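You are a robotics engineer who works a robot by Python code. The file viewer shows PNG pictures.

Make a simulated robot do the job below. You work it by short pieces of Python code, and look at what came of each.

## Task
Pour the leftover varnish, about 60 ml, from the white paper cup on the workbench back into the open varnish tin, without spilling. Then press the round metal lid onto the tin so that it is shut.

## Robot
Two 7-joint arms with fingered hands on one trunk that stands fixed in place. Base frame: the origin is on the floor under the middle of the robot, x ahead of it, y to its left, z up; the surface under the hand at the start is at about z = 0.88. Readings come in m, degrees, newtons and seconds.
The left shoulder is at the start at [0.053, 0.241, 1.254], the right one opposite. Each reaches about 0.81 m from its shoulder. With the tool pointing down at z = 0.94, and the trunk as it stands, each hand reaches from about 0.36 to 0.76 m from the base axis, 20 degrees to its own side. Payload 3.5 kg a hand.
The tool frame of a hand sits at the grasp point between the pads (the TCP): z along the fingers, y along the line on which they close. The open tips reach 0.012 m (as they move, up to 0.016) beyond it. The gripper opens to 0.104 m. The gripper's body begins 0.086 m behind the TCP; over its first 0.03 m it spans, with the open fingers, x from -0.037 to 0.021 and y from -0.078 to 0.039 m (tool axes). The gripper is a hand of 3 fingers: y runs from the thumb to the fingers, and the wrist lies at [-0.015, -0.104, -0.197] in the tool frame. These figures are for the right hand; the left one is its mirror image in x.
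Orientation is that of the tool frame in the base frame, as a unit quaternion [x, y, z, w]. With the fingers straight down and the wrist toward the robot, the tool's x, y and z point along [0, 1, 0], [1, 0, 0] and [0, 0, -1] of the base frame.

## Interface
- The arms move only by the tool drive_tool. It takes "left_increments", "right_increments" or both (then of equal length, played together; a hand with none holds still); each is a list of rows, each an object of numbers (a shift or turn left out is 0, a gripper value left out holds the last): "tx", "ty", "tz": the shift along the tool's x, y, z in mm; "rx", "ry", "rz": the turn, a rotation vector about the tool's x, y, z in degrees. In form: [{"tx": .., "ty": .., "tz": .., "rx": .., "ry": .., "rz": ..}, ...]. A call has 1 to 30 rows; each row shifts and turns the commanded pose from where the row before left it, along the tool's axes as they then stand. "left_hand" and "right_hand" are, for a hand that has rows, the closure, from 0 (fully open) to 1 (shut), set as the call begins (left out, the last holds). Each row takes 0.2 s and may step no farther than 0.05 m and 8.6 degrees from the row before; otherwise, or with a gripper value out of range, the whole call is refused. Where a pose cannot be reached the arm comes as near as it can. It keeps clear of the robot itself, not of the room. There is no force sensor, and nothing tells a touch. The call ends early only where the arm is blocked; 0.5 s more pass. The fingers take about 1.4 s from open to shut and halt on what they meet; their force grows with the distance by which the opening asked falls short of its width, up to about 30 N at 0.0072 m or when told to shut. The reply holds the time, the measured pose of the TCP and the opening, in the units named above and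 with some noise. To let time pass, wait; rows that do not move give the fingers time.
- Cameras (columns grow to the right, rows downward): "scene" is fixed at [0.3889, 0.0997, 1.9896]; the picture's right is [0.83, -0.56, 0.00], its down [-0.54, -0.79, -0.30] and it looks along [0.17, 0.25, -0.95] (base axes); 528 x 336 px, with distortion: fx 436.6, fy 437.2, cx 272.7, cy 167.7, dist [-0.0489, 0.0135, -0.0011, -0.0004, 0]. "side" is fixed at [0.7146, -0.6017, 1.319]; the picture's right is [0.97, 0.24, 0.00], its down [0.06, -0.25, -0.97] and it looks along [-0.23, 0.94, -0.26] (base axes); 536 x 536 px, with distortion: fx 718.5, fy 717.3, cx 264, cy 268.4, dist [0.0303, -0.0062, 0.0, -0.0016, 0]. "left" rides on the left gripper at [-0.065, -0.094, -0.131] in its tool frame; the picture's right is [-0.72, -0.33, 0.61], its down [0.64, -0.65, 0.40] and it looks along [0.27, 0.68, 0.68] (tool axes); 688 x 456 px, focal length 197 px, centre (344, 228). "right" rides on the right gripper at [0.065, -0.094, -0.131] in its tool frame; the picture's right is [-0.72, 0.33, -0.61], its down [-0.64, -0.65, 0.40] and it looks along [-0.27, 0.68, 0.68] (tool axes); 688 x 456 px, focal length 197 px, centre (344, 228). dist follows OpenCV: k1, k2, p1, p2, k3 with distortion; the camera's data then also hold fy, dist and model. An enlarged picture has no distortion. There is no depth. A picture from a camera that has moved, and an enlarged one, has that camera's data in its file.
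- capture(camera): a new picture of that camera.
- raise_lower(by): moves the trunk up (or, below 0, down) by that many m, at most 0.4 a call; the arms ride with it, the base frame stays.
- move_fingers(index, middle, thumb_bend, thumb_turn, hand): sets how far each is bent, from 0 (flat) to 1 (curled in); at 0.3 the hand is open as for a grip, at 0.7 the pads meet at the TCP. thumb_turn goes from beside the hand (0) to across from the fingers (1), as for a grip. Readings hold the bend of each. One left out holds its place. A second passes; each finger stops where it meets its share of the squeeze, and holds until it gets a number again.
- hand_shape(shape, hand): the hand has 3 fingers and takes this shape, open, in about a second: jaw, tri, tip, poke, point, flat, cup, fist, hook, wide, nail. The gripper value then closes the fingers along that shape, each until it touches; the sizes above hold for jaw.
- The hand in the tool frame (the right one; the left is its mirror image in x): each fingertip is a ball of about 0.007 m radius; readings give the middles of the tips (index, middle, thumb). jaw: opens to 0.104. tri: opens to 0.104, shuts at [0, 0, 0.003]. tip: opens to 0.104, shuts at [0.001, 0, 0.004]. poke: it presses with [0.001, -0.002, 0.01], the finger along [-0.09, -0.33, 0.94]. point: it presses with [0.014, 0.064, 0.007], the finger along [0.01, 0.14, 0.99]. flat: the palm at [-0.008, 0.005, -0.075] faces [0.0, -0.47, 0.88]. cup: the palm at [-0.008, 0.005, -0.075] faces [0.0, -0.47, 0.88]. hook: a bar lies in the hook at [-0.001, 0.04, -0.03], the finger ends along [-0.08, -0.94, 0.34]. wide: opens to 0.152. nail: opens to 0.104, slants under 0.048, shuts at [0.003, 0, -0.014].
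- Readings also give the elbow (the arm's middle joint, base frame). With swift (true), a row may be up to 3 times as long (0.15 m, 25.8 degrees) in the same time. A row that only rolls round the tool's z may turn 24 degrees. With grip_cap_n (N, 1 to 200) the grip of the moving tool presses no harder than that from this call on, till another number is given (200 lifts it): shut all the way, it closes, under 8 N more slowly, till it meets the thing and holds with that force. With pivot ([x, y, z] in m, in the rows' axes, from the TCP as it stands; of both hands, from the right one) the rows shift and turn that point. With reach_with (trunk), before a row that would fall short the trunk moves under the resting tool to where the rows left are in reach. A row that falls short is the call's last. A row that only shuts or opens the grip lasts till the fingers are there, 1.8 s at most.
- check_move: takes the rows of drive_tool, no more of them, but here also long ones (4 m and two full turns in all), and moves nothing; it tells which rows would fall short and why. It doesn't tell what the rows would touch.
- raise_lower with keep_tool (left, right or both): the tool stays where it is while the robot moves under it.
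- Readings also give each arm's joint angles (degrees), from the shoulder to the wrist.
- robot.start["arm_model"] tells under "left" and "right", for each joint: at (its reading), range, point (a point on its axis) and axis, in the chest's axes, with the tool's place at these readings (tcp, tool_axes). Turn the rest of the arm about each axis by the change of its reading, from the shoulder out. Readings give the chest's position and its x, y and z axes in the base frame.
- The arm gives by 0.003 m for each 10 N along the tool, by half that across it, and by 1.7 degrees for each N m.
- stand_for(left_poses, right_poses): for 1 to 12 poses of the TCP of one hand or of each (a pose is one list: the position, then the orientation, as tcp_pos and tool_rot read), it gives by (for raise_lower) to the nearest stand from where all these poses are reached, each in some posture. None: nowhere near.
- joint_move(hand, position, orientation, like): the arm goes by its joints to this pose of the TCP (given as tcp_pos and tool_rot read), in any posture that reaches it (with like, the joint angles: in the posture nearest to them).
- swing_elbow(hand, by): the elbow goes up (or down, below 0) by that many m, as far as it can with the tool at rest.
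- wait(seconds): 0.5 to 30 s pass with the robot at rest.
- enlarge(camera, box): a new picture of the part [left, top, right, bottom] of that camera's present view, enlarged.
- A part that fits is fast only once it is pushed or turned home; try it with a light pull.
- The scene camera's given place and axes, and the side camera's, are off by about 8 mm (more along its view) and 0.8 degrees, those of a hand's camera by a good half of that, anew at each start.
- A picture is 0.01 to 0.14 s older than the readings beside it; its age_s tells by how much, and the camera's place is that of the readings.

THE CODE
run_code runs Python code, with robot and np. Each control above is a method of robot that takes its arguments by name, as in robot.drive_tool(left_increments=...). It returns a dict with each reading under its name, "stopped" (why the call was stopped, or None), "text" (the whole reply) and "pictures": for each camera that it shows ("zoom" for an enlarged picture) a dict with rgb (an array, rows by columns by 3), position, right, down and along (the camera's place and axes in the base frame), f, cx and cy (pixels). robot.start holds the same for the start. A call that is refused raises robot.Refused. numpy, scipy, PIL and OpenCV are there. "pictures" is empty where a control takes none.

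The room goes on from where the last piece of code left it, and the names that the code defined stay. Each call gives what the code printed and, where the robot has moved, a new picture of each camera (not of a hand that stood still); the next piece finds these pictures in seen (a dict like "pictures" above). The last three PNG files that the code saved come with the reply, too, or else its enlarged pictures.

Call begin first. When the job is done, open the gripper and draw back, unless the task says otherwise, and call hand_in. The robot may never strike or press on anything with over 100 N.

Request:
begin()

```text
The code runs in /workdir/runs/start0.
clock: 0.0
left_tcp_pos: [0.3247, 0.4647, 1.2156]
left_tool_rot: [0.707, 0.707, -0.001, 0.0]
left_finger_gap: 0.1038
left_shape: jaw
left_bend: [0.3, 0.3, 0.3, 0.97]
left_fingertips: [[-0.0049, 0.0576, 0.0028], [0.0114, 0.0598, 0.0043], [-0.0006, -0.0595, 0.0015]]
left_joint angles: [5.7, 72.1, 52.7, 121.8, 85.2, -109.9, 18.2]
left_elbow: [0.0712, 0.5365, 1.1848]
right_tcp_pos: [0.4786, 0.0141, 1.2317]
right_tool_rot: [0.708, 0.707, -0.001, 0.0]
right_finger_gap: 0.1036
right_shape: jaw
right_bend: [0.3, 0.3, 0.3, 0.97]
right_fingertips: [[0.006, 0.0576, 0.0027], [-0.0117, 0.0596, 0.0036], [-0.0004, -0.059, 0.0022]]
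right_joint angles: [120.4, 11.6, -86.1, 94.2, -101.4, 92.3, -98.0]
right_elbow: [0.3235, -0.272, 1.3846]
trunk travel left (down, up): [-0.35, 0.404]
chest position: [0.033, -0.0002, 1.256]
chest axes: [[0.9959, 0.0, -0.0909], [0.0, 1.0, 0.0], [0.0909, 0.0, 0.9959]]
at 0 s; pictures: scene, right, left, side
```

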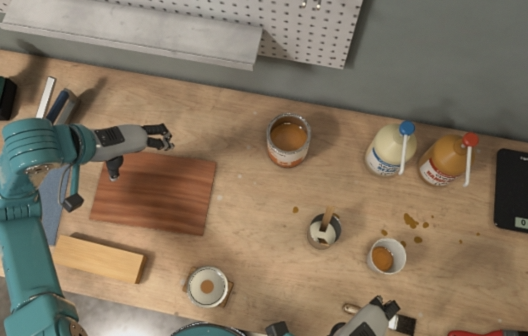

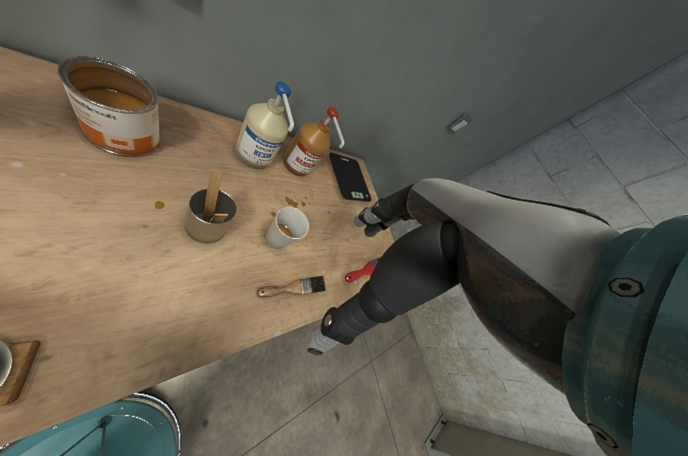

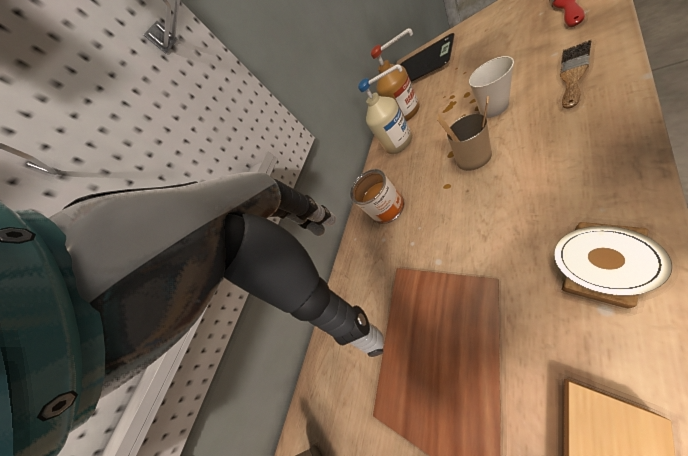

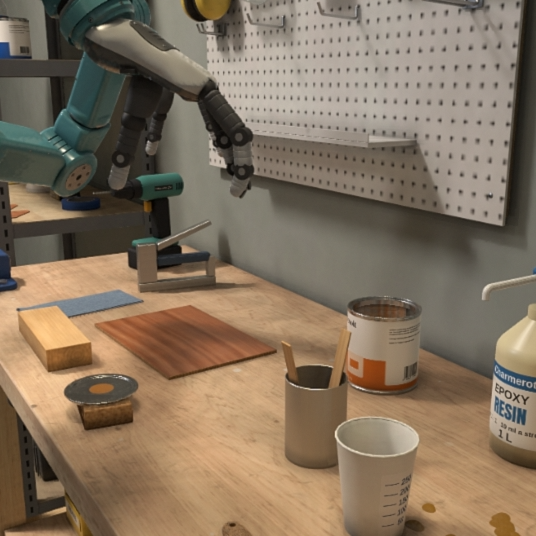

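```python
import json
from PIL import Image
print(robot.start.keys())
for k,v in robot.start['pictures'].items():
    print(k,{a:(b if a!='rgb' else b.shape) for a,b in v.items()})
print(robot.start['arm_model'])
z1=robot.enlarge(camera='side',box=[50,350,160,460])
z2=robot.enlarge(camera='side',box=[325,280,445,400])
z3=robot.enlarge(camera='scene',box=[168,247,248,327])
```

```text
dict_keys(['stopped', 'text', 'clock', 'left_tcp_pos', 'left_tool_rot', 'left_finger_gap', 'left_shape', 'left_bend', 'left_fingertips', 'left_joint angles', 'left_elbow', 'right_tcp_pos', 'right_tool_rot', 'right_finger_gap', 'right_shape', 'right_bend', 'right_fingertips', 'right_joint angles', 'right_elbow', 'trunk travel left (down, up)', 'chest position', 'chest axes', 'pictures', 'arm_model'])
scene {'position': array([0.3889, 0.0997, 1.9896]), 'right': array([ 0.8256, -0.5643,  0.    ]), 'down': array([-0.5382, -0.7873, -0.3007]), 'along': array([ 0.1697,  0.2483, -0.9537]), 'f': 436.6, 'cx': 272.7, 'cy': 167.7, 'fy': 437.2, 'dist': array([-0.0489,  0.0135, -0.0011, -0.0004,  0.    ]), 'model': 'radial', 'age_s': 0.052, 'rgb': (336, 528, 3)}
right {'position': array([0.3838, 0.0782, 1.3625]), 'right': array([ 0.3253, -0.72  ,  0.613 ]), 'down': array([-0.6538, -0.6396, -0.4043]), 'along': array([ 0.6832, -0.2692, -0.6788]), 'f': 197.4, 'cx': 344.0, 'cy': 228.0, 'age_s': 0.045, 'rgb': (456, 688, 3)}
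left {'position': array([0.2329, 0.3987, 1.3472]), 'right': array([-0.3272, -0.719 , -0.6133]), 'down': array([-0.6522,  0.6414, -0.404 ]), 'along': array([ 0.6838,  0.2678, -0.6788]), 'f': 197.4, 'cx': 344.0, 'cy': 228.0, 'age_s': 0.043, 'rgb': (456, 688, 3)}
side {'position': array([ 0.7146, -0.6017,  1.319 ]), 'right': array([0.9714, 0.2374, 0.    ]), 'down': array([ 0.0609, -0.2492, -0.9665]), 'along': array([-0.2295,  0.9389, -0.2566]), 'f': 718.5, 'cx': 264.0, 'cy': 268.4, 'fy': 717.3, 'dist': array([ 0.0303, -0.0062,  0.    , -0.0016,  0.    ]), 'model': 'radial', 'age_s': 0.08, 'rgb': (536, 536, 3)}
{'left': {'at': [5.67, 72.13, 52.73, 121.8, 85.23, -109.91, 18.23], 'range': [[-66.0, 170.0], [-23.0, 147.0], [-147.0, 147.0], [2.0, 144.0], [-164.0, 164.0], [-115.0, 115.0], [-172.0, 172.0]], 'point': [[0.02, 0.1735, 0.0], [0.02, 0.2405, 0.0], [0.0227, 0.3266, -0.0276], [0.0443, 0.5346, -0.0687], [0.0916, 0.5353, 0.0121], [0.1735, 0.4797, 0.1734], [0.2104, 0.4796, 0.1327]], 'axis': [[0.0, -1.0, 0.0], [0.9951, 0.0, 0.0987], [-0.0303, -0.9518, 0.3053], [0.8489, -0.1858, -0.4949], [-0.4326, 0.294, -0.8523], [-0.2321, -0.9498, -0.2098], [-0.6718, 0.0006, 0.7407]], 'slides': [False, False, False, False, False, False, False], 'tcp': [0.2954, 0.4645, -0.0135], 'tool_axes': [[0.0005, 1.0, -0.0004], [0.9959, -0.0004, 0.0907], [0.0907, -0.0004, -0.9959]]}, 'right': {'at': [120.42, 11.61, -86.15, 94.2, -101.41, 92.26, -98.02], 'range': [[-66.0, 170.0], [-23.0, 147.0], [-147.0, 147.0], [2.0, 144.0], [-164.0, 164.0], [-115.0, 115.0], [-172.0, 172.0]], 'point': [[0.02, -0.1735, 0.0], [0.02, -0.2405, 0.0], [0.0964, -0.2587, 0.0449], [0.2788, -0.2731, 0.1542], [0.3101, -0.1887, 0.1797], [0.3247, -0.0014, 0.2029], [0.3616, -0.0014, 0.1622]], 'axis': [[0.0, -1.0, 0.0], [0.5063, 0.0, -0.8623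], [0.8447, -0.2012, 0.496], [-0.5169, -0.0658, 0.8535], [0.0769, 0.9894, 0.1229], [-0.7335, 0.1396, -0.6652], [0.6718, -0.0001, -0.7407]], 'slides': [False, False, False, False, False, False, False], 'tcp': [0.4466, 0.0137, 0.016], 'tool_axes': [[0.0002, 1.0, 0.0], [0.9959, -0.0002, 0.0908], [0.0908, 0.0, -0.9959]]}}
at 0 s; pictures: 002_zoom.png, 003_zoom.png, 004_zoom.png
```

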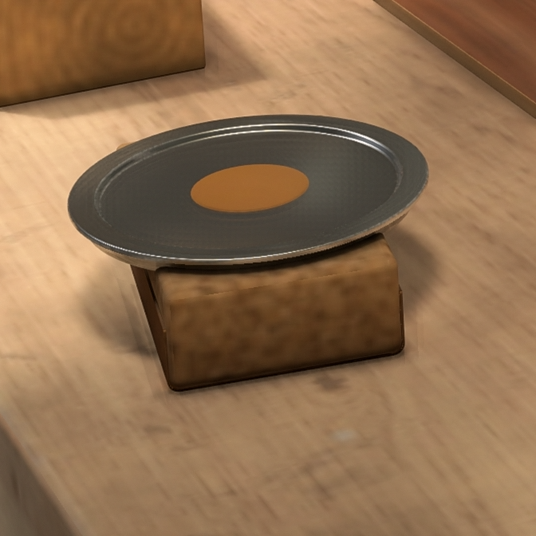

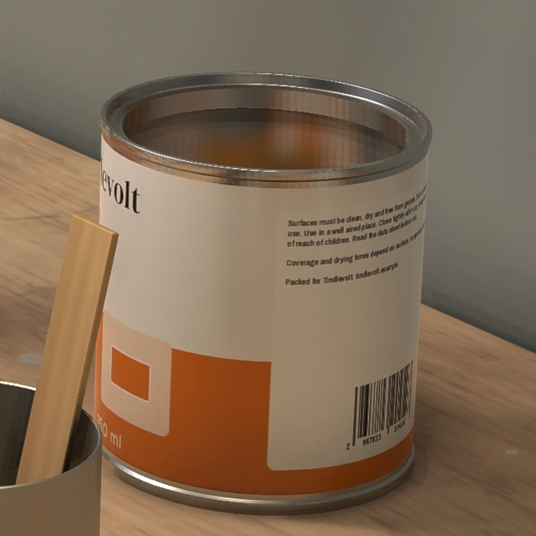

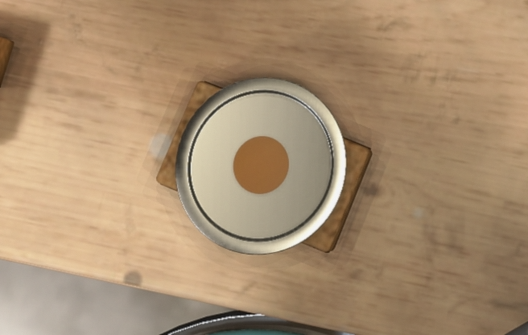

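```python
print({a:(b if a!='rgb' else b.shape) for a,b in z3['pictures']['zoom'].items()})
z4=robot.enlarge(camera='scene',box=[243,105,333,175])
z5=robot.enlarge(camera='scene',box=[295,195,425,285])
z6=robot.enlarge(camera='side',box=[265,320,445,536])
```

```text
{'position': array([0.3889, 0.0997, 1.9896]), 'right': array([ 0.8256, -0.5643,  0.    ]), 'down': array([-0.5382, -0.7873, -0.3007]), 'along': array([ 0.1697,  0.2483, -0.9537]), 'f': 1798.3, 'cx': 532.5, 'cy': -327.2, 'age_s': 0.052, 'rgb': (335, 528, 3)}
at 0 s; pictures: 005_zoom.png, 006_zoom.png, 007_zoom.png
```

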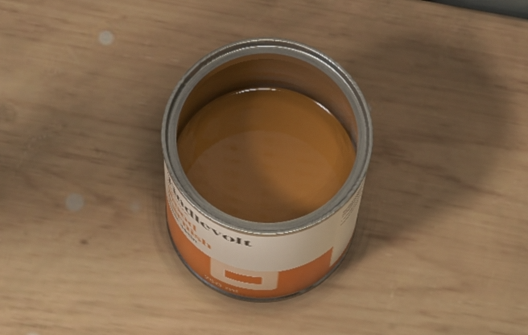

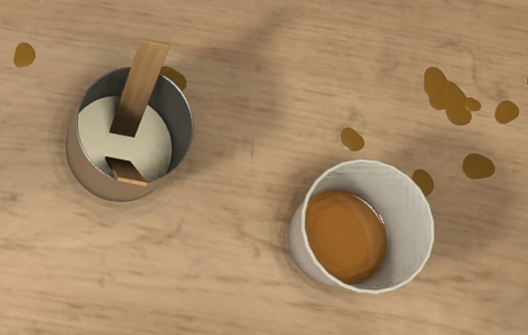

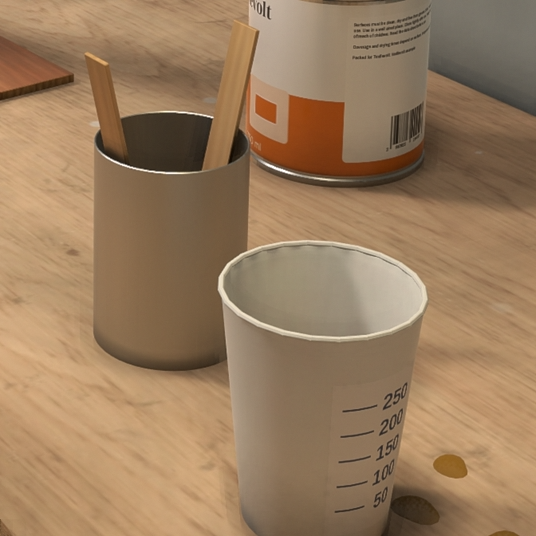

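```python
import cv2
from scipy.spatial.transform import Rotation as Ro
from scipy.optimize import least_squares
np.set_printoptions(precision=4,suppress=True,linewidth=160)
def camR(p): return np.array([p['right'],p['down'],p['along']],float)
def Kof(p): return np.array([[p['f'],0,p['cx']],[0,p.get('fy',p['f']),p['cy']],[0,0,1.]])
def ray(p,u,v):
    if 'dist' in p and p['dist'] is not None:
        x,y=cv2.undistortPoints(np.array([[[u,v]]],float),Kof(p),np.array(p['dist'],float))[0,0]
    else:
        x=(u-p['cx'])/p['f'];y=(v-p['cy'])/p.get('fy',p['f'])
    d=camR(p).T@np.array([x,y,1.]);return np.array(p['position'],float),d/np.linalg.norm(d)
def proj(p,X):
    X=np.atleast_2d(X);c=(X-p['position'])@camR(p).T
    x=c[:,0]/c[:,2];y=c[:,1]/c[:,2]
    if 'dist' in p and p['dist'] is not None:
        k1,k2,p1,p2,k3=p['dist'];r2=x*x+y*y;s=1+k1*r2+k2*r2*r2+k3*r2**3
        x,y=x*s+2*p1*x*y+p2*(r2+2*x*x),y*s+p1*(r2+2*y*y)+2*p2*x*y
    return np.c_[p['f']*x+p['cx'],p.get('fy',p['f'])*y+p['cy']]
def onz(p,u,v,z):
    o,d=ray(p,u,v);return o+d*(z-o[2])/d[2]
def tri(obs):
    A=np.zeros((3,3));b=np.zeros(3);rs=[]
    for p,u,v in obs:
        o,d=ray(p,u,v);M=np.eye(3)-np.outer(d,d);A+=M;b+=M@o;rs.append((o,M))
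    X=np.linalg.solve(A,b);return X,[round(float(np.linalg.norm(M@(X-o))),4) for o,M in rs]
S=robot.start['pictures']
Z=lambda z:z['pictures']['zoom']
print('lid',tri([(Z(z1),250,188),(Z(z3),261,165),(S['left'],606,258)]))
print('tin top',tri([(Z(z2),266,122),(Z(z4),267,136),(S['left'],370,186),(S['right'],108,82)]))
print('cup top',tri([(Z(z6),323,289),(Z(z5),368,226),(S['left'],491,72),(S['right'],292,222)]))
print('can top',tri([(Z(z6),172,142),(Z(z5),135,125),(S['left'],468,127),(S['right'],212,205)]))
print('drop',tri([(Z(z5),24,54),(S['left'],447,186),(S['right'],159,205)]))
print('drop2',tri([(Z(z5),352,139),(Z(z6),450,466)]))
```

```text
lid (array([0.28  , 0.2281, 0.9048]), [0.0039, 0.0051, 0.005])
tin top (array([0.6446, 0.4183, 0.9938]), [0.0034, 0.0093, 0.0019, 0.0114])
cup top (array([0.6695, 0.0448, 0.9774]), [0.0021, 0.0074, 0.0026, 0.0056])
can top (array([0.5857, 0.1772, 0.9769]), [0.0022, 0.0072, 0.0015, 0.0072])
drop (array([0.5708, 0.2692, 0.8722]), [0.0068, 0.003, 0.0047])
drop2 (array([0.7234, 0.0843, 0.8832]), [0.0007, 0.0007])
at 0 s; pictures: none, as the robot has not moved
```

```python
import time
z7=robot.enlarge(camera='scene',box=[350,105,500,200])
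z8=robot.enlarge(camera='right',box=[170,70,370,250])
z9=robot.enlarge(camera='left',box=[340,10,540,190])
print('shelf corner',tri([(S['scene'],253,68),(S['side'],371,144)]))
print('shelf corner back',tri([(S['scene'],262,28),(S['side'],416,140)]))
for u,v in [(0,50),(250,93),(528,141)]: print('wall',onz(S['scene'],u,v,0.875))
for u,v in [(0,277),(200,315)]: print('front edge',onz(S['scene'],u,v,0.875))
print('blue nozzle',tri([(S['scene'],402,172),(S['side'],485,296),(S['right'],291,129)]))
print('red nozzle',tri([(S['scene'],467,184),(S['left'],411,32),(S['right'],341,146)]))
print('stick',tri([(Z(z5),154,41),(Z(z6),246,24)]), tri([(Z(z5),132,182),(Z(z6),97,57)]))
```

```text
shelf corner (array([0.6111, 0.493 , 1.2228]), [0.0009, 0.0009])
shelf corner back (array([0.6756, 0.5586, 1.225 ]), [0.0005, 0.0005])
wall [0.1222 1.1528 0.875 ]
wall [0.6592 0.609  0.875 ]
wall [1.2157 0.0537 0.875 ]
front edge [-0.1454  0.5395  0.875 ]
front edge [0.229  0.1795 0.875 ]
blue nozzle (array([0.7708, 0.1739, 1.0935]), [0.0066, 0.002, 0.0068])
red nozzle (array([0.8735, 0.0752, 1.0929]), [0.0083, 0.0018, 0.0069])
stick (array([0.6172, 0.2014, 1.0305]), [0.0011, 0.0011]) (array([0.5565, 0.1406, 1.0306]), [0.0023, 0.0023])
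at 0 s; pictures: 008_zoom.png, 009_zoom.png, 010_zoom.png
```

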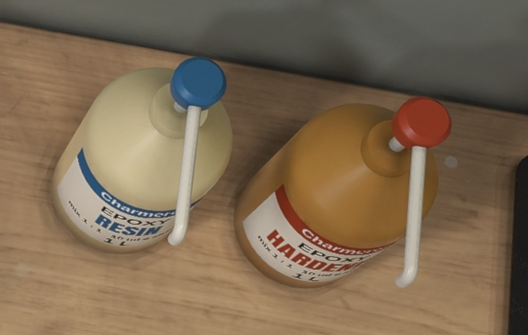

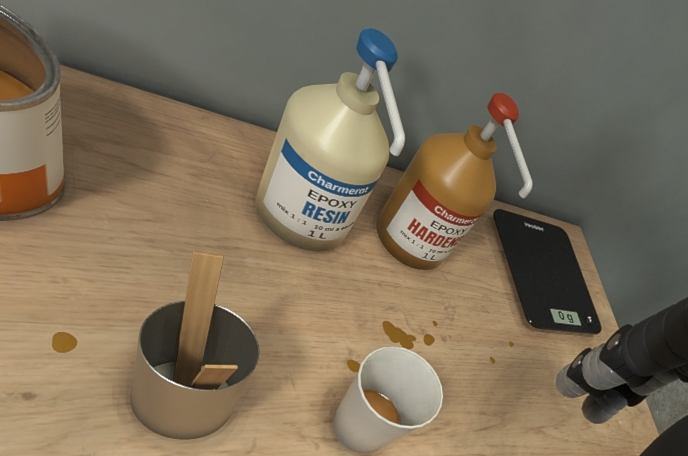

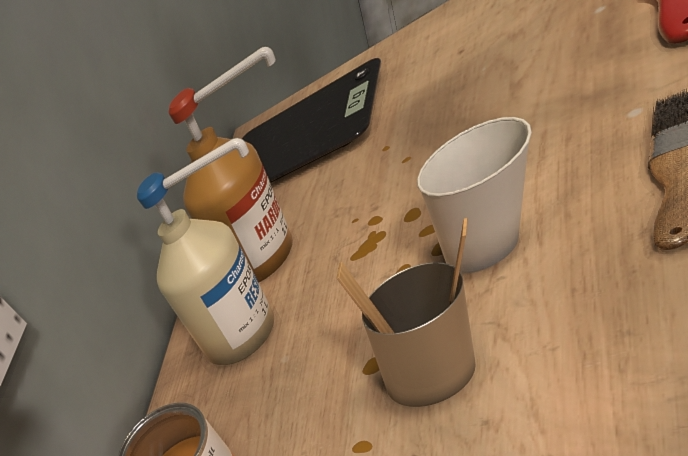

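```python
AM=robot.start['arm_model']
last=dict(robot.start)
def chest(r=None):
    r=r or last
    return np.array(r['chest position'],float),np.array(r['chest axes'],float).T
def fk(hand,q,ch=None,pts=False):
    m=AM[hand];cp,cR=ch or chest()
    R=np.eye(3);t=np.zeros(3);P=[]
    for i in range(7):
        p=np.array(m['point'][i]);a=np.array(m['axis'][i]);a=a/np.linalg.norm(a)
        P.append(cp+cR@(R@p+t))
        Ri=Ro.from_rotvec(a*np.radians(q[i]-m['at'][i])).as_matrix()
        t=R@(p-Ri@p)+t;R=R@Ri
    pos=cp+cR@(R@np.array(m['tcp'])+t);Rt=cR@R@np.array(m['tool_axes']).T
    return (pos,Rt,np.array(P)) if pts else (pos,Rt)
for h in ['left','right']:
    p,R,P=fk(h,last[h+'_joint angles'],pts=True);print(h,p,'\n',R,'\n',P, np.linalg.norm(np.diff(P,axis=0),axis=1))
def pose(hand,r=None):
    r=r or last
    return np.array(r[hand+'_tcp_pos'],float),Ro.from_quat(r[hand+'_tool_rot']).as_matrix()
cmd={h:pose(h) for h in ['left','right']}
def ik(hand,p,R,q0,ch=None,w=0.002):
    rg=np.array(AM[hand]['range'],float);q0=np.clip(np.array(q0,float),rg[:,0]+1.01,rg[:,1]-1.01)
    def f(q):
        pp,RR=fk(hand,q,ch);return np.r_[(pp-p)*100,Ro.from_matrix(R.T@RR).as_rotvec()*20,(q-q0)*w]
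    s=least_squares(f,q0,bounds=(rg[:,0]+1,rg[:,1]-1));e=f(s.x)
    return s.x,np.linalg.norm(e[:3])/100,np.degrees(np.linalg.norm(e[3:6])/20)
def mkrows(p0,R0,wps):
    rows=[]
    for p,R in wps:
        t=R0.T@(p-p0)*1000;r=np.degrees(Ro.from_matrix(R0.T@R).as_rotvec())
        rows.append(dict(tx=float(t[0]),ty=float(t[1]),tz=float(t[2]),rx=float(r[0]),ry=float(r[1]),rz=float(r[2])));p0,R0=p,R
    return rows
def interp(p0,R0,p1,R1,step=0.02,astep=5,smooth=True):
    rv=Ro.from_matrix(R0.T@R1).as_rotvec()
    n=max(np.linalg.norm(p1-p0)/step,np.degrees(np.linalg.norm(rv))/astep,1)
    n=int(np.ceil(n*(1.5 if smooth and n>1 else 1)))
    out=[]
    for i in range(1,n+1):
        s=i/n
        if smooth: s=3*s*s-2*s**3
        out.append((p0+(p1-p0)*s,R0@Ro.from_rotvec(rv*s).as_matrix()))
    return out
def upd(r):
    global last
    last={**last,**{k:v for k,v in r.items() if k!='pictures'}};return r
def run(hand,wps,closure=None,**kw):
    r=None
    for i in range(0,len(wps),30):
        w=wps[i:i+30];a={hand+'_increments':mkrows(*cmd[hand],w)}
        if closure is not None:a[hand+'_hand']=closure
        r=upd(robot.drive_tool(**a,**kw));cmd[hand]=w[-1]
        if r['stopped']:
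            print('STOPPED',r['text']);cmd[hand]=pose(hand);return r
    return r
def rep(hand):
    p,R=pose(hand);pc,Rc=cmd[hand]
    print(hand,'t',last['clock'],'pos',p,'err mm',(p-pc)*1000,'rot err',np.degrees(Ro.from_matrix(R@Rc.T).as_rotvec()).round(2),'gap',last[hand+'_finger_gap'],'q',last[hand+'_joint angles'],'elbow',last[hand+'_elbow'])
def go(hand,p,R=None,step=0.02,astep=5,closure=None,quiet=False,**kw):
    R=cmd[hand][1] if R is None else R
    r=run(hand,interp(*cmd[hand],np.array(p,float),R,step,astep),closure,**kw)
    if not quiet: rep(hand)
    return r
def chk(hand,wps):
    r=robot.check_move(**{hand+'_increments':mkrows(*cmd[hand],wps)});print(r['text']);return r
Rdown=np.array([[0,1,0],[1,0,0],[0,0,-1.]]).T
def rot(ax,deg): return Ro.from_rotvec(np.array({'x':[1,0,0],'y':[0,1,0],'z':[0,0,1]}[ax] if isinstance(ax,str) else ax,float)*np.radians(deg)).as_matrix()
def Rside(phi,pitch=0):
    # left hand: x down, z at azimuth phi, pitched down by pitch
    R=np.array([[0,0,-1],[0,1,0],[1,0,0.]]).T
    return rot('z',phi)@rot('y',pitch)@R
def tq(p,R): return list(map(float,p))+list(map(float,Ro.from_matrix(R).as_quat()))
cup0=np.array([0.668,0.045,0.935])
for phi in [-30,-15,0,15]:
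  for pit in [0,20]:
    R=Rside(phi,pit)
    print(phi,pit,robot.stand_for(left_poses=[tq(cup0,R),tq([0.645,0.37,1.07],R@rot('z',-60)),tq([0.645,0.38,1.09],R@rot('z',-120))])['text'])
print(Rside(0)@rot('z',90))
```

```text
left [0.3261 0.4643 1.2156] 
 [[ 0.0007  1.0001  0.0001]
 [ 1.     -0.0006 -0.0004]
 [-0.0004  0.0001 -1.0001]] 
 [[0.0529 0.1733 1.2542]
 [0.0529 0.2403 1.2542]
 [0.0531 0.3264 1.2264]
 [0.0709 0.5344 1.1834]
 [0.1254 0.5351 1.2596]
 [0.2216 0.4796 1.4128]
 [0.2547 0.4794 1.3689]] [0.067  0.0905 0.2131 0.0936 0.1893 0.0549]
right [0.479  0.0136 1.2314] 
 [[ 0.0004  1.0001 -0.0005]
 [ 1.     -0.0004  0.0004]
 [ 0.0004 -0.0005 -1.0001]] 
 [[ 0.0529 -0.1737  1.2542]
 [ 0.0529 -0.2407  1.2542]
 [ 0.1331 -0.2589  1.2919]
 [ 0.3247 -0.2732  1.3842]
 [ 0.3582 -0.1888  1.4068]
 [ 0.3747 -0.0016  1.4287]
 [ 0.4077 -0.0015  1.3848]] [0.067  0.0905 0.2131 0.0936 0.1893 0.0549]
-30 0 by: 0.0
-30 20 by: -0.1
-15 0 by: None
-15 20 by: None
0 0 by: -0.2
0 20 by: -0.2
15 0 by: -0.2
15 20 by: None
[[ 0.  0.  1.]
 [ 1.  0.  0.]
 [-0.  1.  0.]]
at 0 s; pictures: scene, side
```

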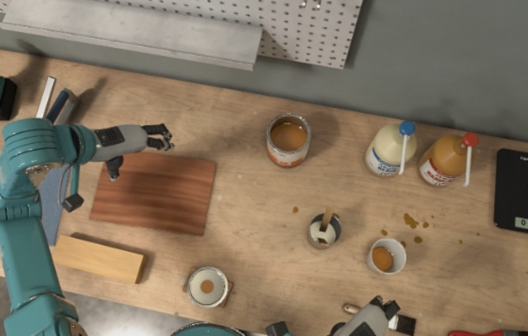

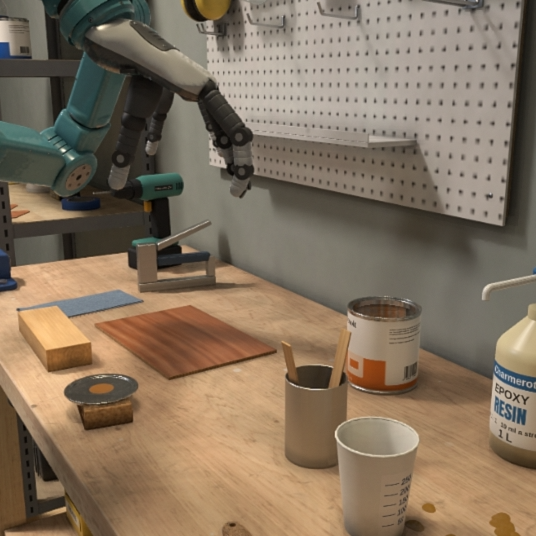

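```python
shots=[]
def snap(cam):
    r=robot.capture(camera=cam);upd(r);p=r['pictures'][cam];p['cam']=cam
    if cam in('left','right'): p['tool']=pose(cam)
    return p
for c in ['scene','side','left','right']:
    shots.append(snap(c))
print(list(robot.capture(camera='scene').keys()))
plan=[([0.48,0.0,1.16],rot('z',25)@Rdown),([0.45,-0.10,1.16],rot('z',50)@Rdown),([0.45,-0.15,1.2],rot('z',40)@rot('y',-25)@Rdown),([0.40,-0.30,1.2],rot('z',30)@rot('y',-10)@Rdown)]
chk('right',[(np.array(p),R) for p,R in plan])
```

```text
['stopped', 'text', 'taken', 'pictures']
every row is in reach
right fingertips at the last pose, as now bent (base frame): [[0.448, -0.266, 1.206], [0.457, -0.281, 1.205], [0.351, -0.329, 1.187]]
at 0 s; pictures: scene, side
```

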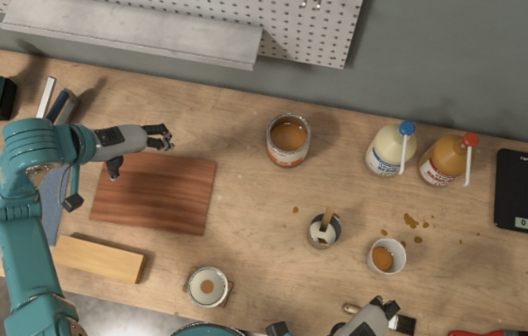

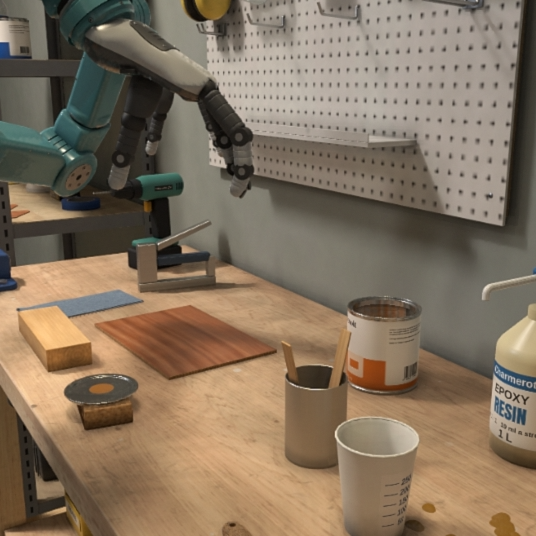

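```python
def zoom(cam,box):
    r=robot.enlarge(camera=cam,box=[int(round(b)) for b in box]);p=r['pictures']['zoom'];p['cam']=cam
    if cam in('left','right'): p['tool']=pose(cam)
    return p
SZ={'scene':(528,336),'side':(536,536),'left':(688,456),'right':(688,456)}
def zoom_at(cam,X,rad,base=None):
    base=base or snap(cam);c=proj(base,X)[0];d=(np.array(X)-base['position'])@base['along']
    W,H=SZ[cam];h=max(base['f']*rad/d,H/12);w=h*W/H
    h=min(h,H/2);w=min(w,W/2)
    c=[np.clip(c[0],w,W-w),np.clip(c[1],h,H-h)]
    return zoom(cam,[c[0]-w,c[1]-h,c[0]+w,c[1]+h])
views=[]
def view(cam,targets):
    b=snap(cam);v=[b]+[zoom_at(cam,X,r,b) for X,r in targets];views.append(v);return v
t0=time.time()
TG=[([0.65,0.1,0.9],0.17),([0.55,0.33,0.9],0.17)]
view('right',TG);view('left',TG+[([0.3,0.25,0.9],0.15)])
print(time.time()-t0)
for p,R in plan:
    go('right',p,R,step=0.03,astep=6);view('right',TG)
print(time.time()-t0)
Image.fromarray(np.vstack([np.hstack([v[0]['rgb'] for v in views[2:4]]),np.hstack([v[0]['rgb'] for v in views[4:6]])])).save('m.png')
```

```text
3.0582308769226074
right t 1.8 pos [0.4802 0.0003 1.1606] err mm [0.2 0.3 0.6] rot err [ 0.   -0.    0.07] gap 0.1036 q [110.2, 22.4, -87.5, 104.7, -106.4, 75.2, -118.8] elbow [0.3323, -0.3291, 1.3327]
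right t 3.6 pos [ 0.4506 -0.1008  1.1589] err mm [ 0.6 -0.8 -1.1] rot err [ 0.32 -0.12  0.01] gap 0.1036 q [104.8, 46.1, -81.5, 115.1, -90.8, 66.2, -157.6] elbow [0.2766, -0.441, 1.2957]
right t 5.3 pos [ 0.4498 -0.149   1.198 ] err mm [-0.2  1.  -2. ] rot err [0.15 0.12 0.01] gap 0.1036 q [98.6, 68.8, -75.6, 133.1, -108.6, 46.9, -144.2] elbow [0.1847, -0.5128, 1.2723]
right t 7.4 pos [ 0.4012 -0.3027  1.1992] err mm [ 1.2 -2.7 -0.8] rot err [ 0.36 -0.16  0.3 ] gap 0.1036 q [101.6, 89.1, -69.4, 129.1, -82.5, 64.3, -166.5] elbow [0.0853, -0.542, 1.2638]
12.58906364440918
at 7 s; pictures: scene, right, side, m.png
```

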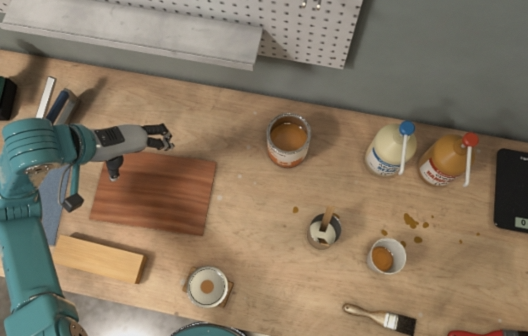

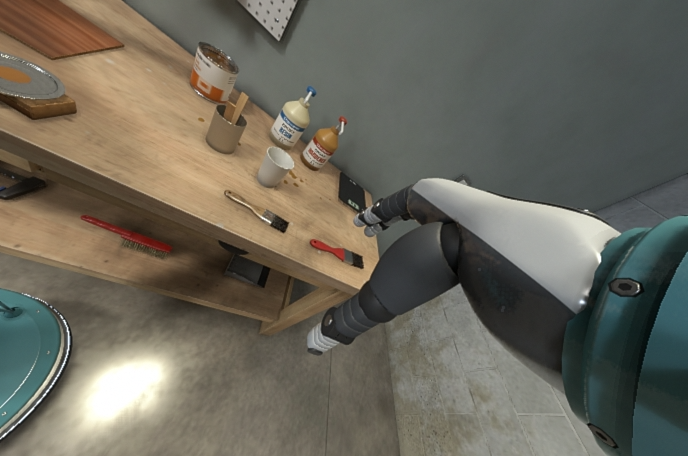

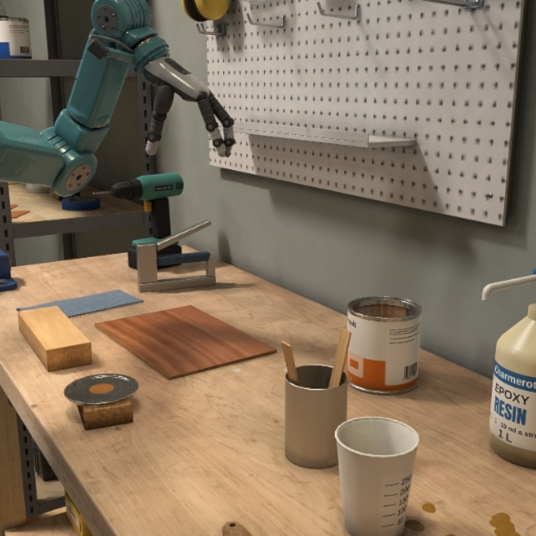

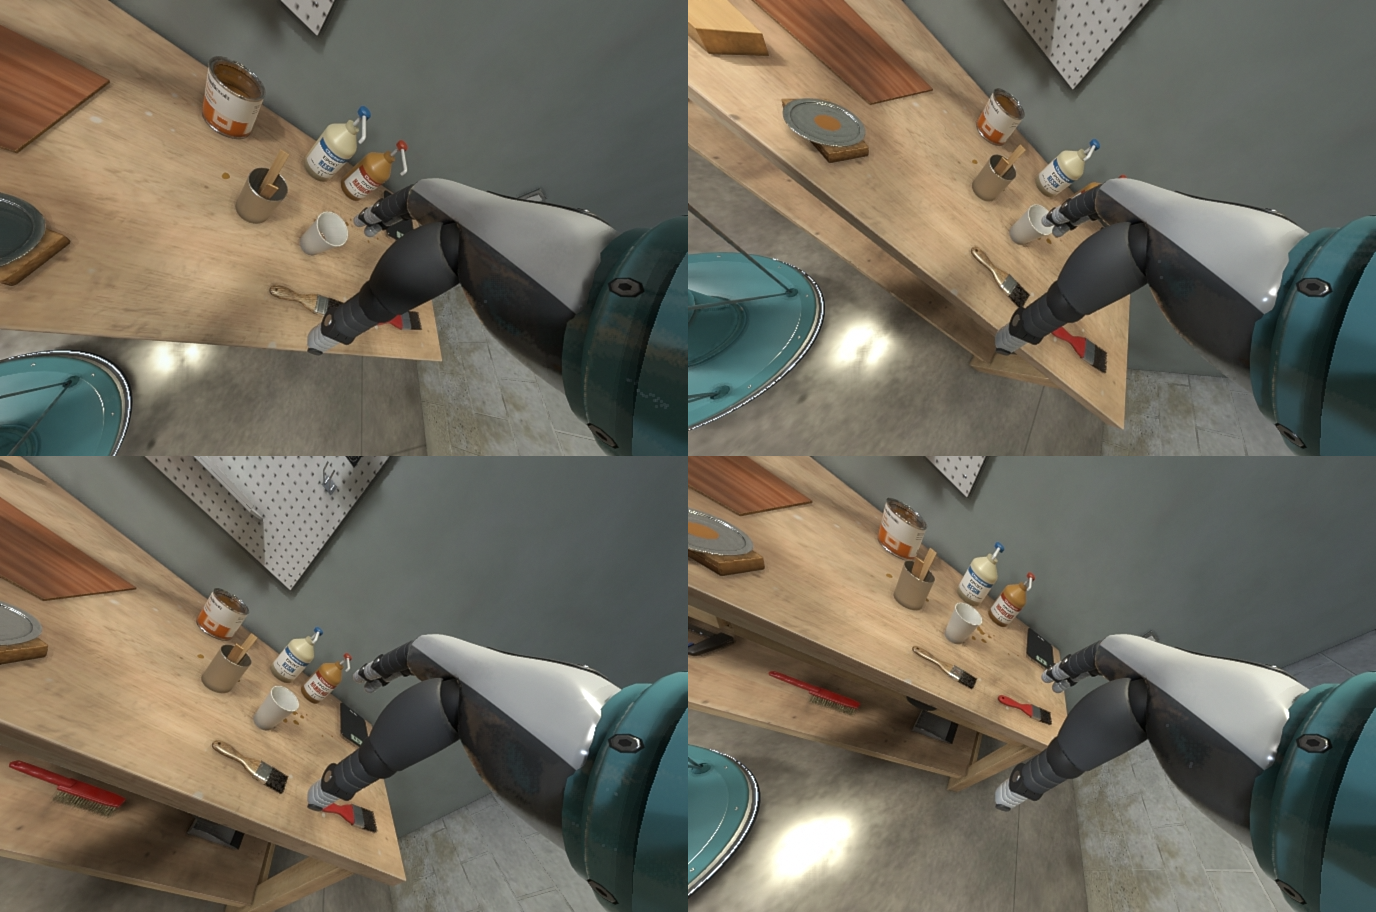

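```python
planL=[([0.42,0.38,1.13],Rdown),([0.50,0.36,1.12],rot('z',25)@rot('y',-15)@Rdown),([0.42,0.28,1.10],rot('z',-30)@Rdown),([0.32,0.24,1.04],rot('z',-45)@rot('y',0)@Rdown),([0.32,0.24,1.04],rot('z',10)@Rdown)]
chk('left',[(np.array(p),R) for p,R in planL])
q=last['left_joint angles']
for p,R in planL:
    q,e,a=ik('left',np.array(p),R,q);P=fk('left',q,pts=True)[2];print(q.round(0),round(e,4),round(a,1),P[3],P[5])
```

```text
left hand would fall short: row 4, 5 (row 4: joint 4 at its end (1 is at the shoulder); short by 0.022 m and 2.0 degrees; the last pose is in reach with the trunk moved by 0.15 m; with reach_with the robot looks for a place from which the rows are in reach)
left fingertips at the last pose, as now bent (base frame): [[0.379, 0.244, 1.037], [0.377, 0.261, 1.036], [0.263, 0.23, 1.038]]
[-15.  92.  35. 126.  77. -72.  40.] 0.0 0.0 [0.0839 0.5413 1.27  ] [0.3156 0.3951 1.3272]
[-38. 115.  42. 127.  48. -72.  93.] 0.0 0.0 [0.1666 0.5067 1.3431] [0.356  0.3094 1.2835]
[-38. 103.  48. 128.  87. -52.  22.] 0.0 0.0 [0.1268 0.5298 1.3046] [0.3371 0.3452 1.2972]
[-36.  92.  36. 143.  83. -50.  11.] 0.0082 2.6 [0.0886 0.5411 1.2596] [0.2735 0.3323 1.2373]
[-34. 132.  33. 143.  69. -61. 101.] 0.037 11.4 [0.2065 0.4554 1.4024] [0.2924 0.2342 1.2541]
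at 7 s; pictures: scene, side
```

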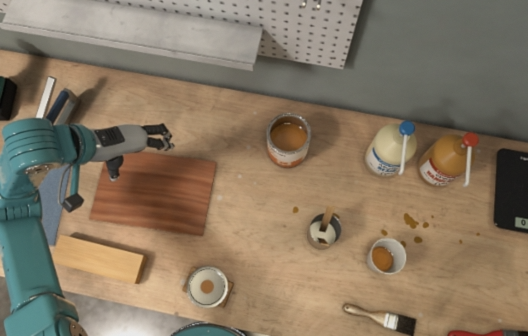

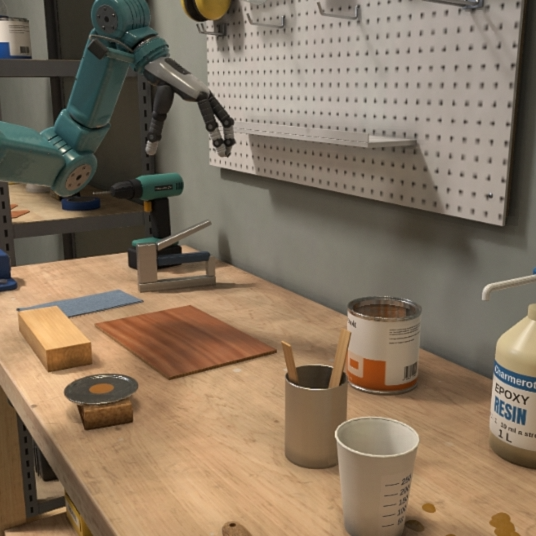

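```python
planL=[([0.42,0.38,1.13],Rdown),([0.50,0.35,1.12],rot('z',15)@rot('y',-15)@Rdown),([0.42,0.28,1.10],rot('z',-30)@Rdown),([0.42,0.24,1.08],rot('z',-60)@Rdown)]
r=chk('left',[(np.array(p),R) for p,R in planL])
if 'every row' in r['text']:
    n0=len(views)
    for p,R in planL:
        go('left',p,R,step=0.03,astep=6);upd(robot.wait(seconds=0.5));view('left',TG+[([0.3,0.25,0.9],0.15)])
    Image.fromarray(np.vstack([np.hstack([v[0]['rgb'] for v in views[n0:n0+2]]),np.hstack([v[0]['rgb'] for v in views[n0+2:n0+4]])])).save('m.png')
```

```text
every row is in reach
left fingertips at the last pose, as now bent (base frame): [[0.445, 0.187, 1.077], [0.46, 0.194, 1.076], [0.392, 0.291, 1.078]]
left t 9.5 pos [0.4199 0.3797 1.1299] err mm [-0.1 -0.3 -0.1] rot err [-0.16  0.16  0.  ] gap 0.1037 q [-7.1, 92.5, 25.9, 126.3, 77.1, -70.4, 40.2] elbow [0.0835, 0.5406, 1.276]
left t 11.7 pos [0.5041 0.3488 1.1215] err mm [ 4.1 -1.2  1.5] rot err [-0.1  -0.26 -0.26] gap 0.1037 q [-28.3, 115.9, 29.6, 126.5, 47.9, -58.0, 88.3] elbow [0.1546, 0.505, 1.3612]
left t 14.9 pos [0.4214 0.2785 1.1021] err mm [ 1.4 -1.5  2.1] rot err [-0.2  -0.11 -0.1 ] gap 0.1037 q [-18.5, 111.8, 22.9, 127.7, 91.4, -40.7, 21.8] elbow [0.1268, 0.5169, 1.3584]
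left t 17.5 pos [0.4197 0.2395 1.0797] err mm [-0.3 -0.5 -0.3] rot err [-0.05 -0.25 -0.09] gap 0.1037 q [-37.2, 116.0, 36.6, 119.2, 118.0, -38.5, -25.1] elbow [0.1709, 0.5056, 1.3484]
at 18 s; pictures: scene, left, side, m.png
```

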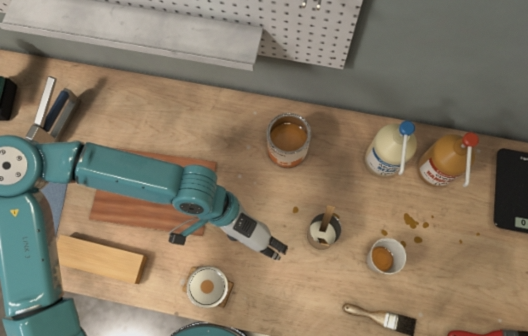

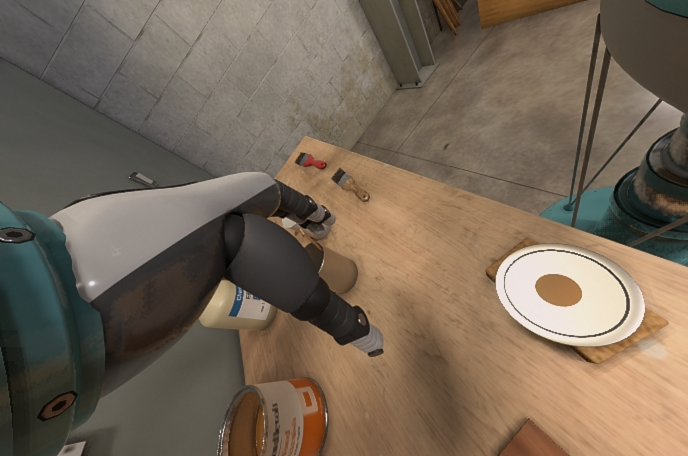

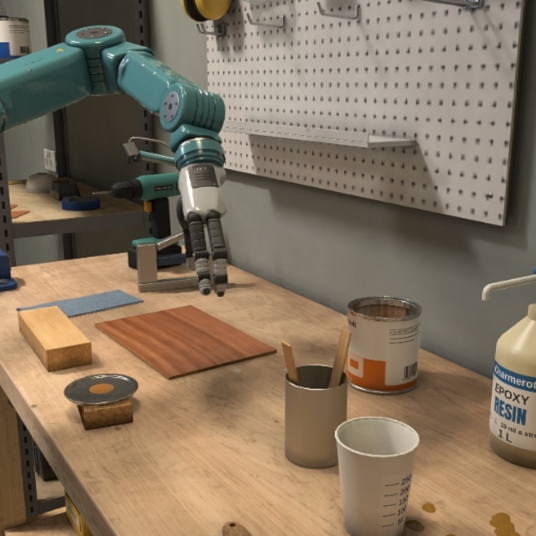

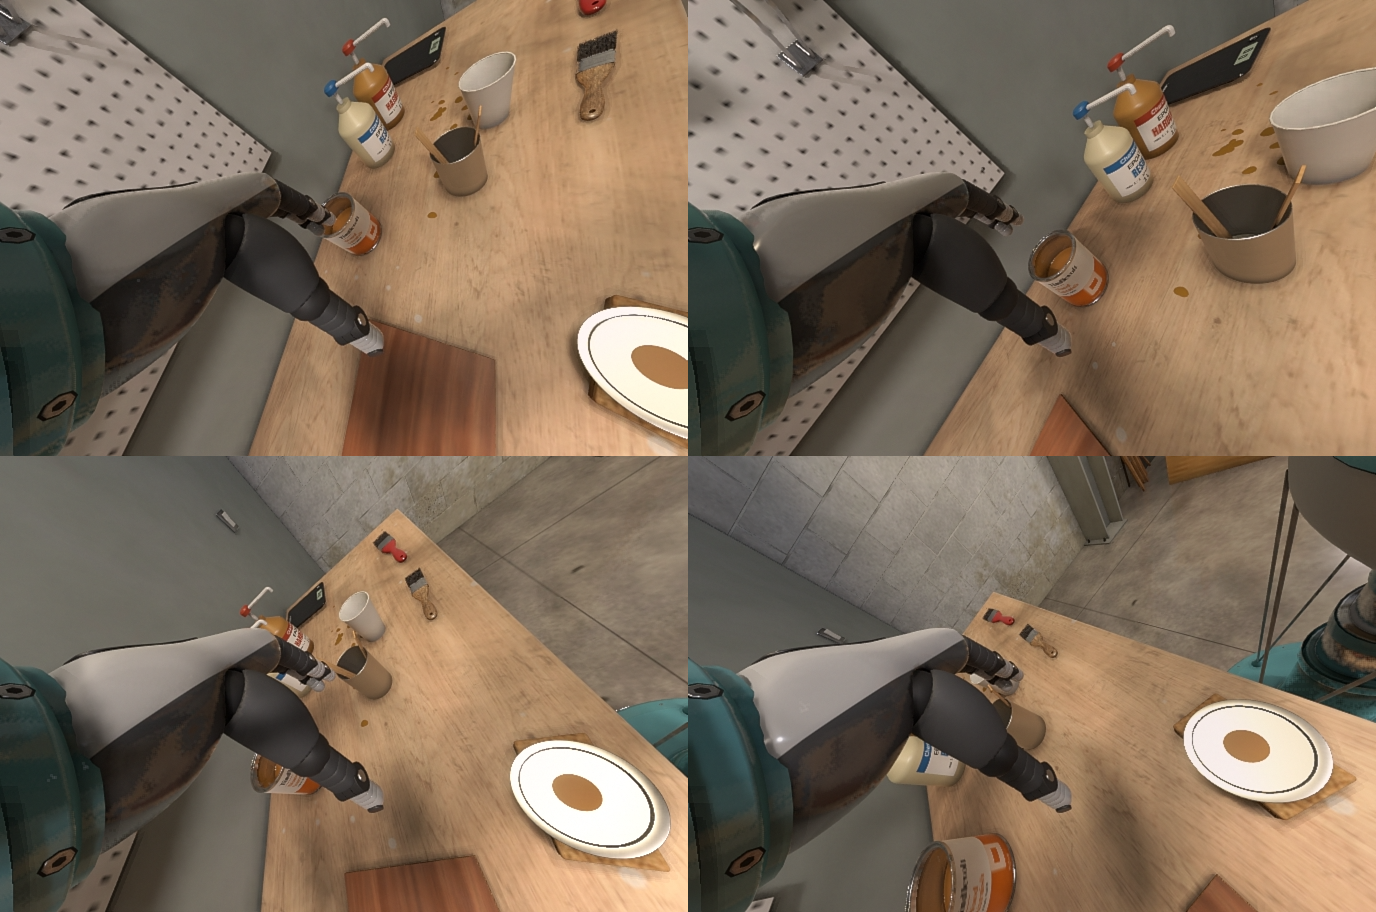

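```python
vs=[zoom('scene',[u,v,u+176,v+112]) for u in (130,240,350) for v in (110,222)]
vsd=[zoom('side',[u,v,u+200,v+200]) for u,v in [(0,336),(150,336),(336,336),(150,230)]]
X0,Y0,RES=0.15,-0.2,0.001;NX,NY=850,850
gx,gy=np.meshgrid(X0+RES*np.arange(NX),Y0+RES*np.arange(NY))
ZT=0.876
def ortho(p,z=ZT):
    X=np.c_[gx.ravel(),gy.ravel(),np.full(gx.size,z)];uv=proj(p,X).astype(np.float32).reshape(NY,NX,2)
    d=((X-p['position'])@p['along']).reshape(NY,NX)
    H,W=p['rgb'].shape[:2];m=(uv[...,0]>1)&(uv[...,0]<W-2)&(uv[...,1]>1)&(uv[...,1]<H-2)&(d>0.02)
    im=cv2.remap(p['rgb'],uv[...,0]-0.5,uv[...,1]-0.5,cv2.INTER_LINEAR);im[~m]=0
    return im,m
def mosaic(ps,z=ZT):
    ps=sorted(ps,key=lambda p:p['f']);im=np.zeros((NY,NX,3),np.uint8);M=np.zeros((NY,NX),bool)
    for p in ps:
        a,m=ortho(p,z);im[m]=a[m];M|=m
    return im,M
allv=[vs,vsd]+views
O=[mosaic(v) for v in allv]
tiles=[cv2.resize(o[0],(425,425),interpolation=cv2.INTER_AREA) for o in O]
while len(tiles)%4: tiles.append(np.zeros_like(tiles[0]))
Image.fromarray(np.vstack([np.hstack(tiles[i:i+4]) for i in range(0,len(tiles),4)])).save('m.png')
print([v[0]['cam'] for v in allv])
```

```text
['scene', 'side', 'right', 'left', 'right', 'right', 'right', 'right', 'left', 'left', 'left', 'left']
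at 18 s; pictures: m.png
```

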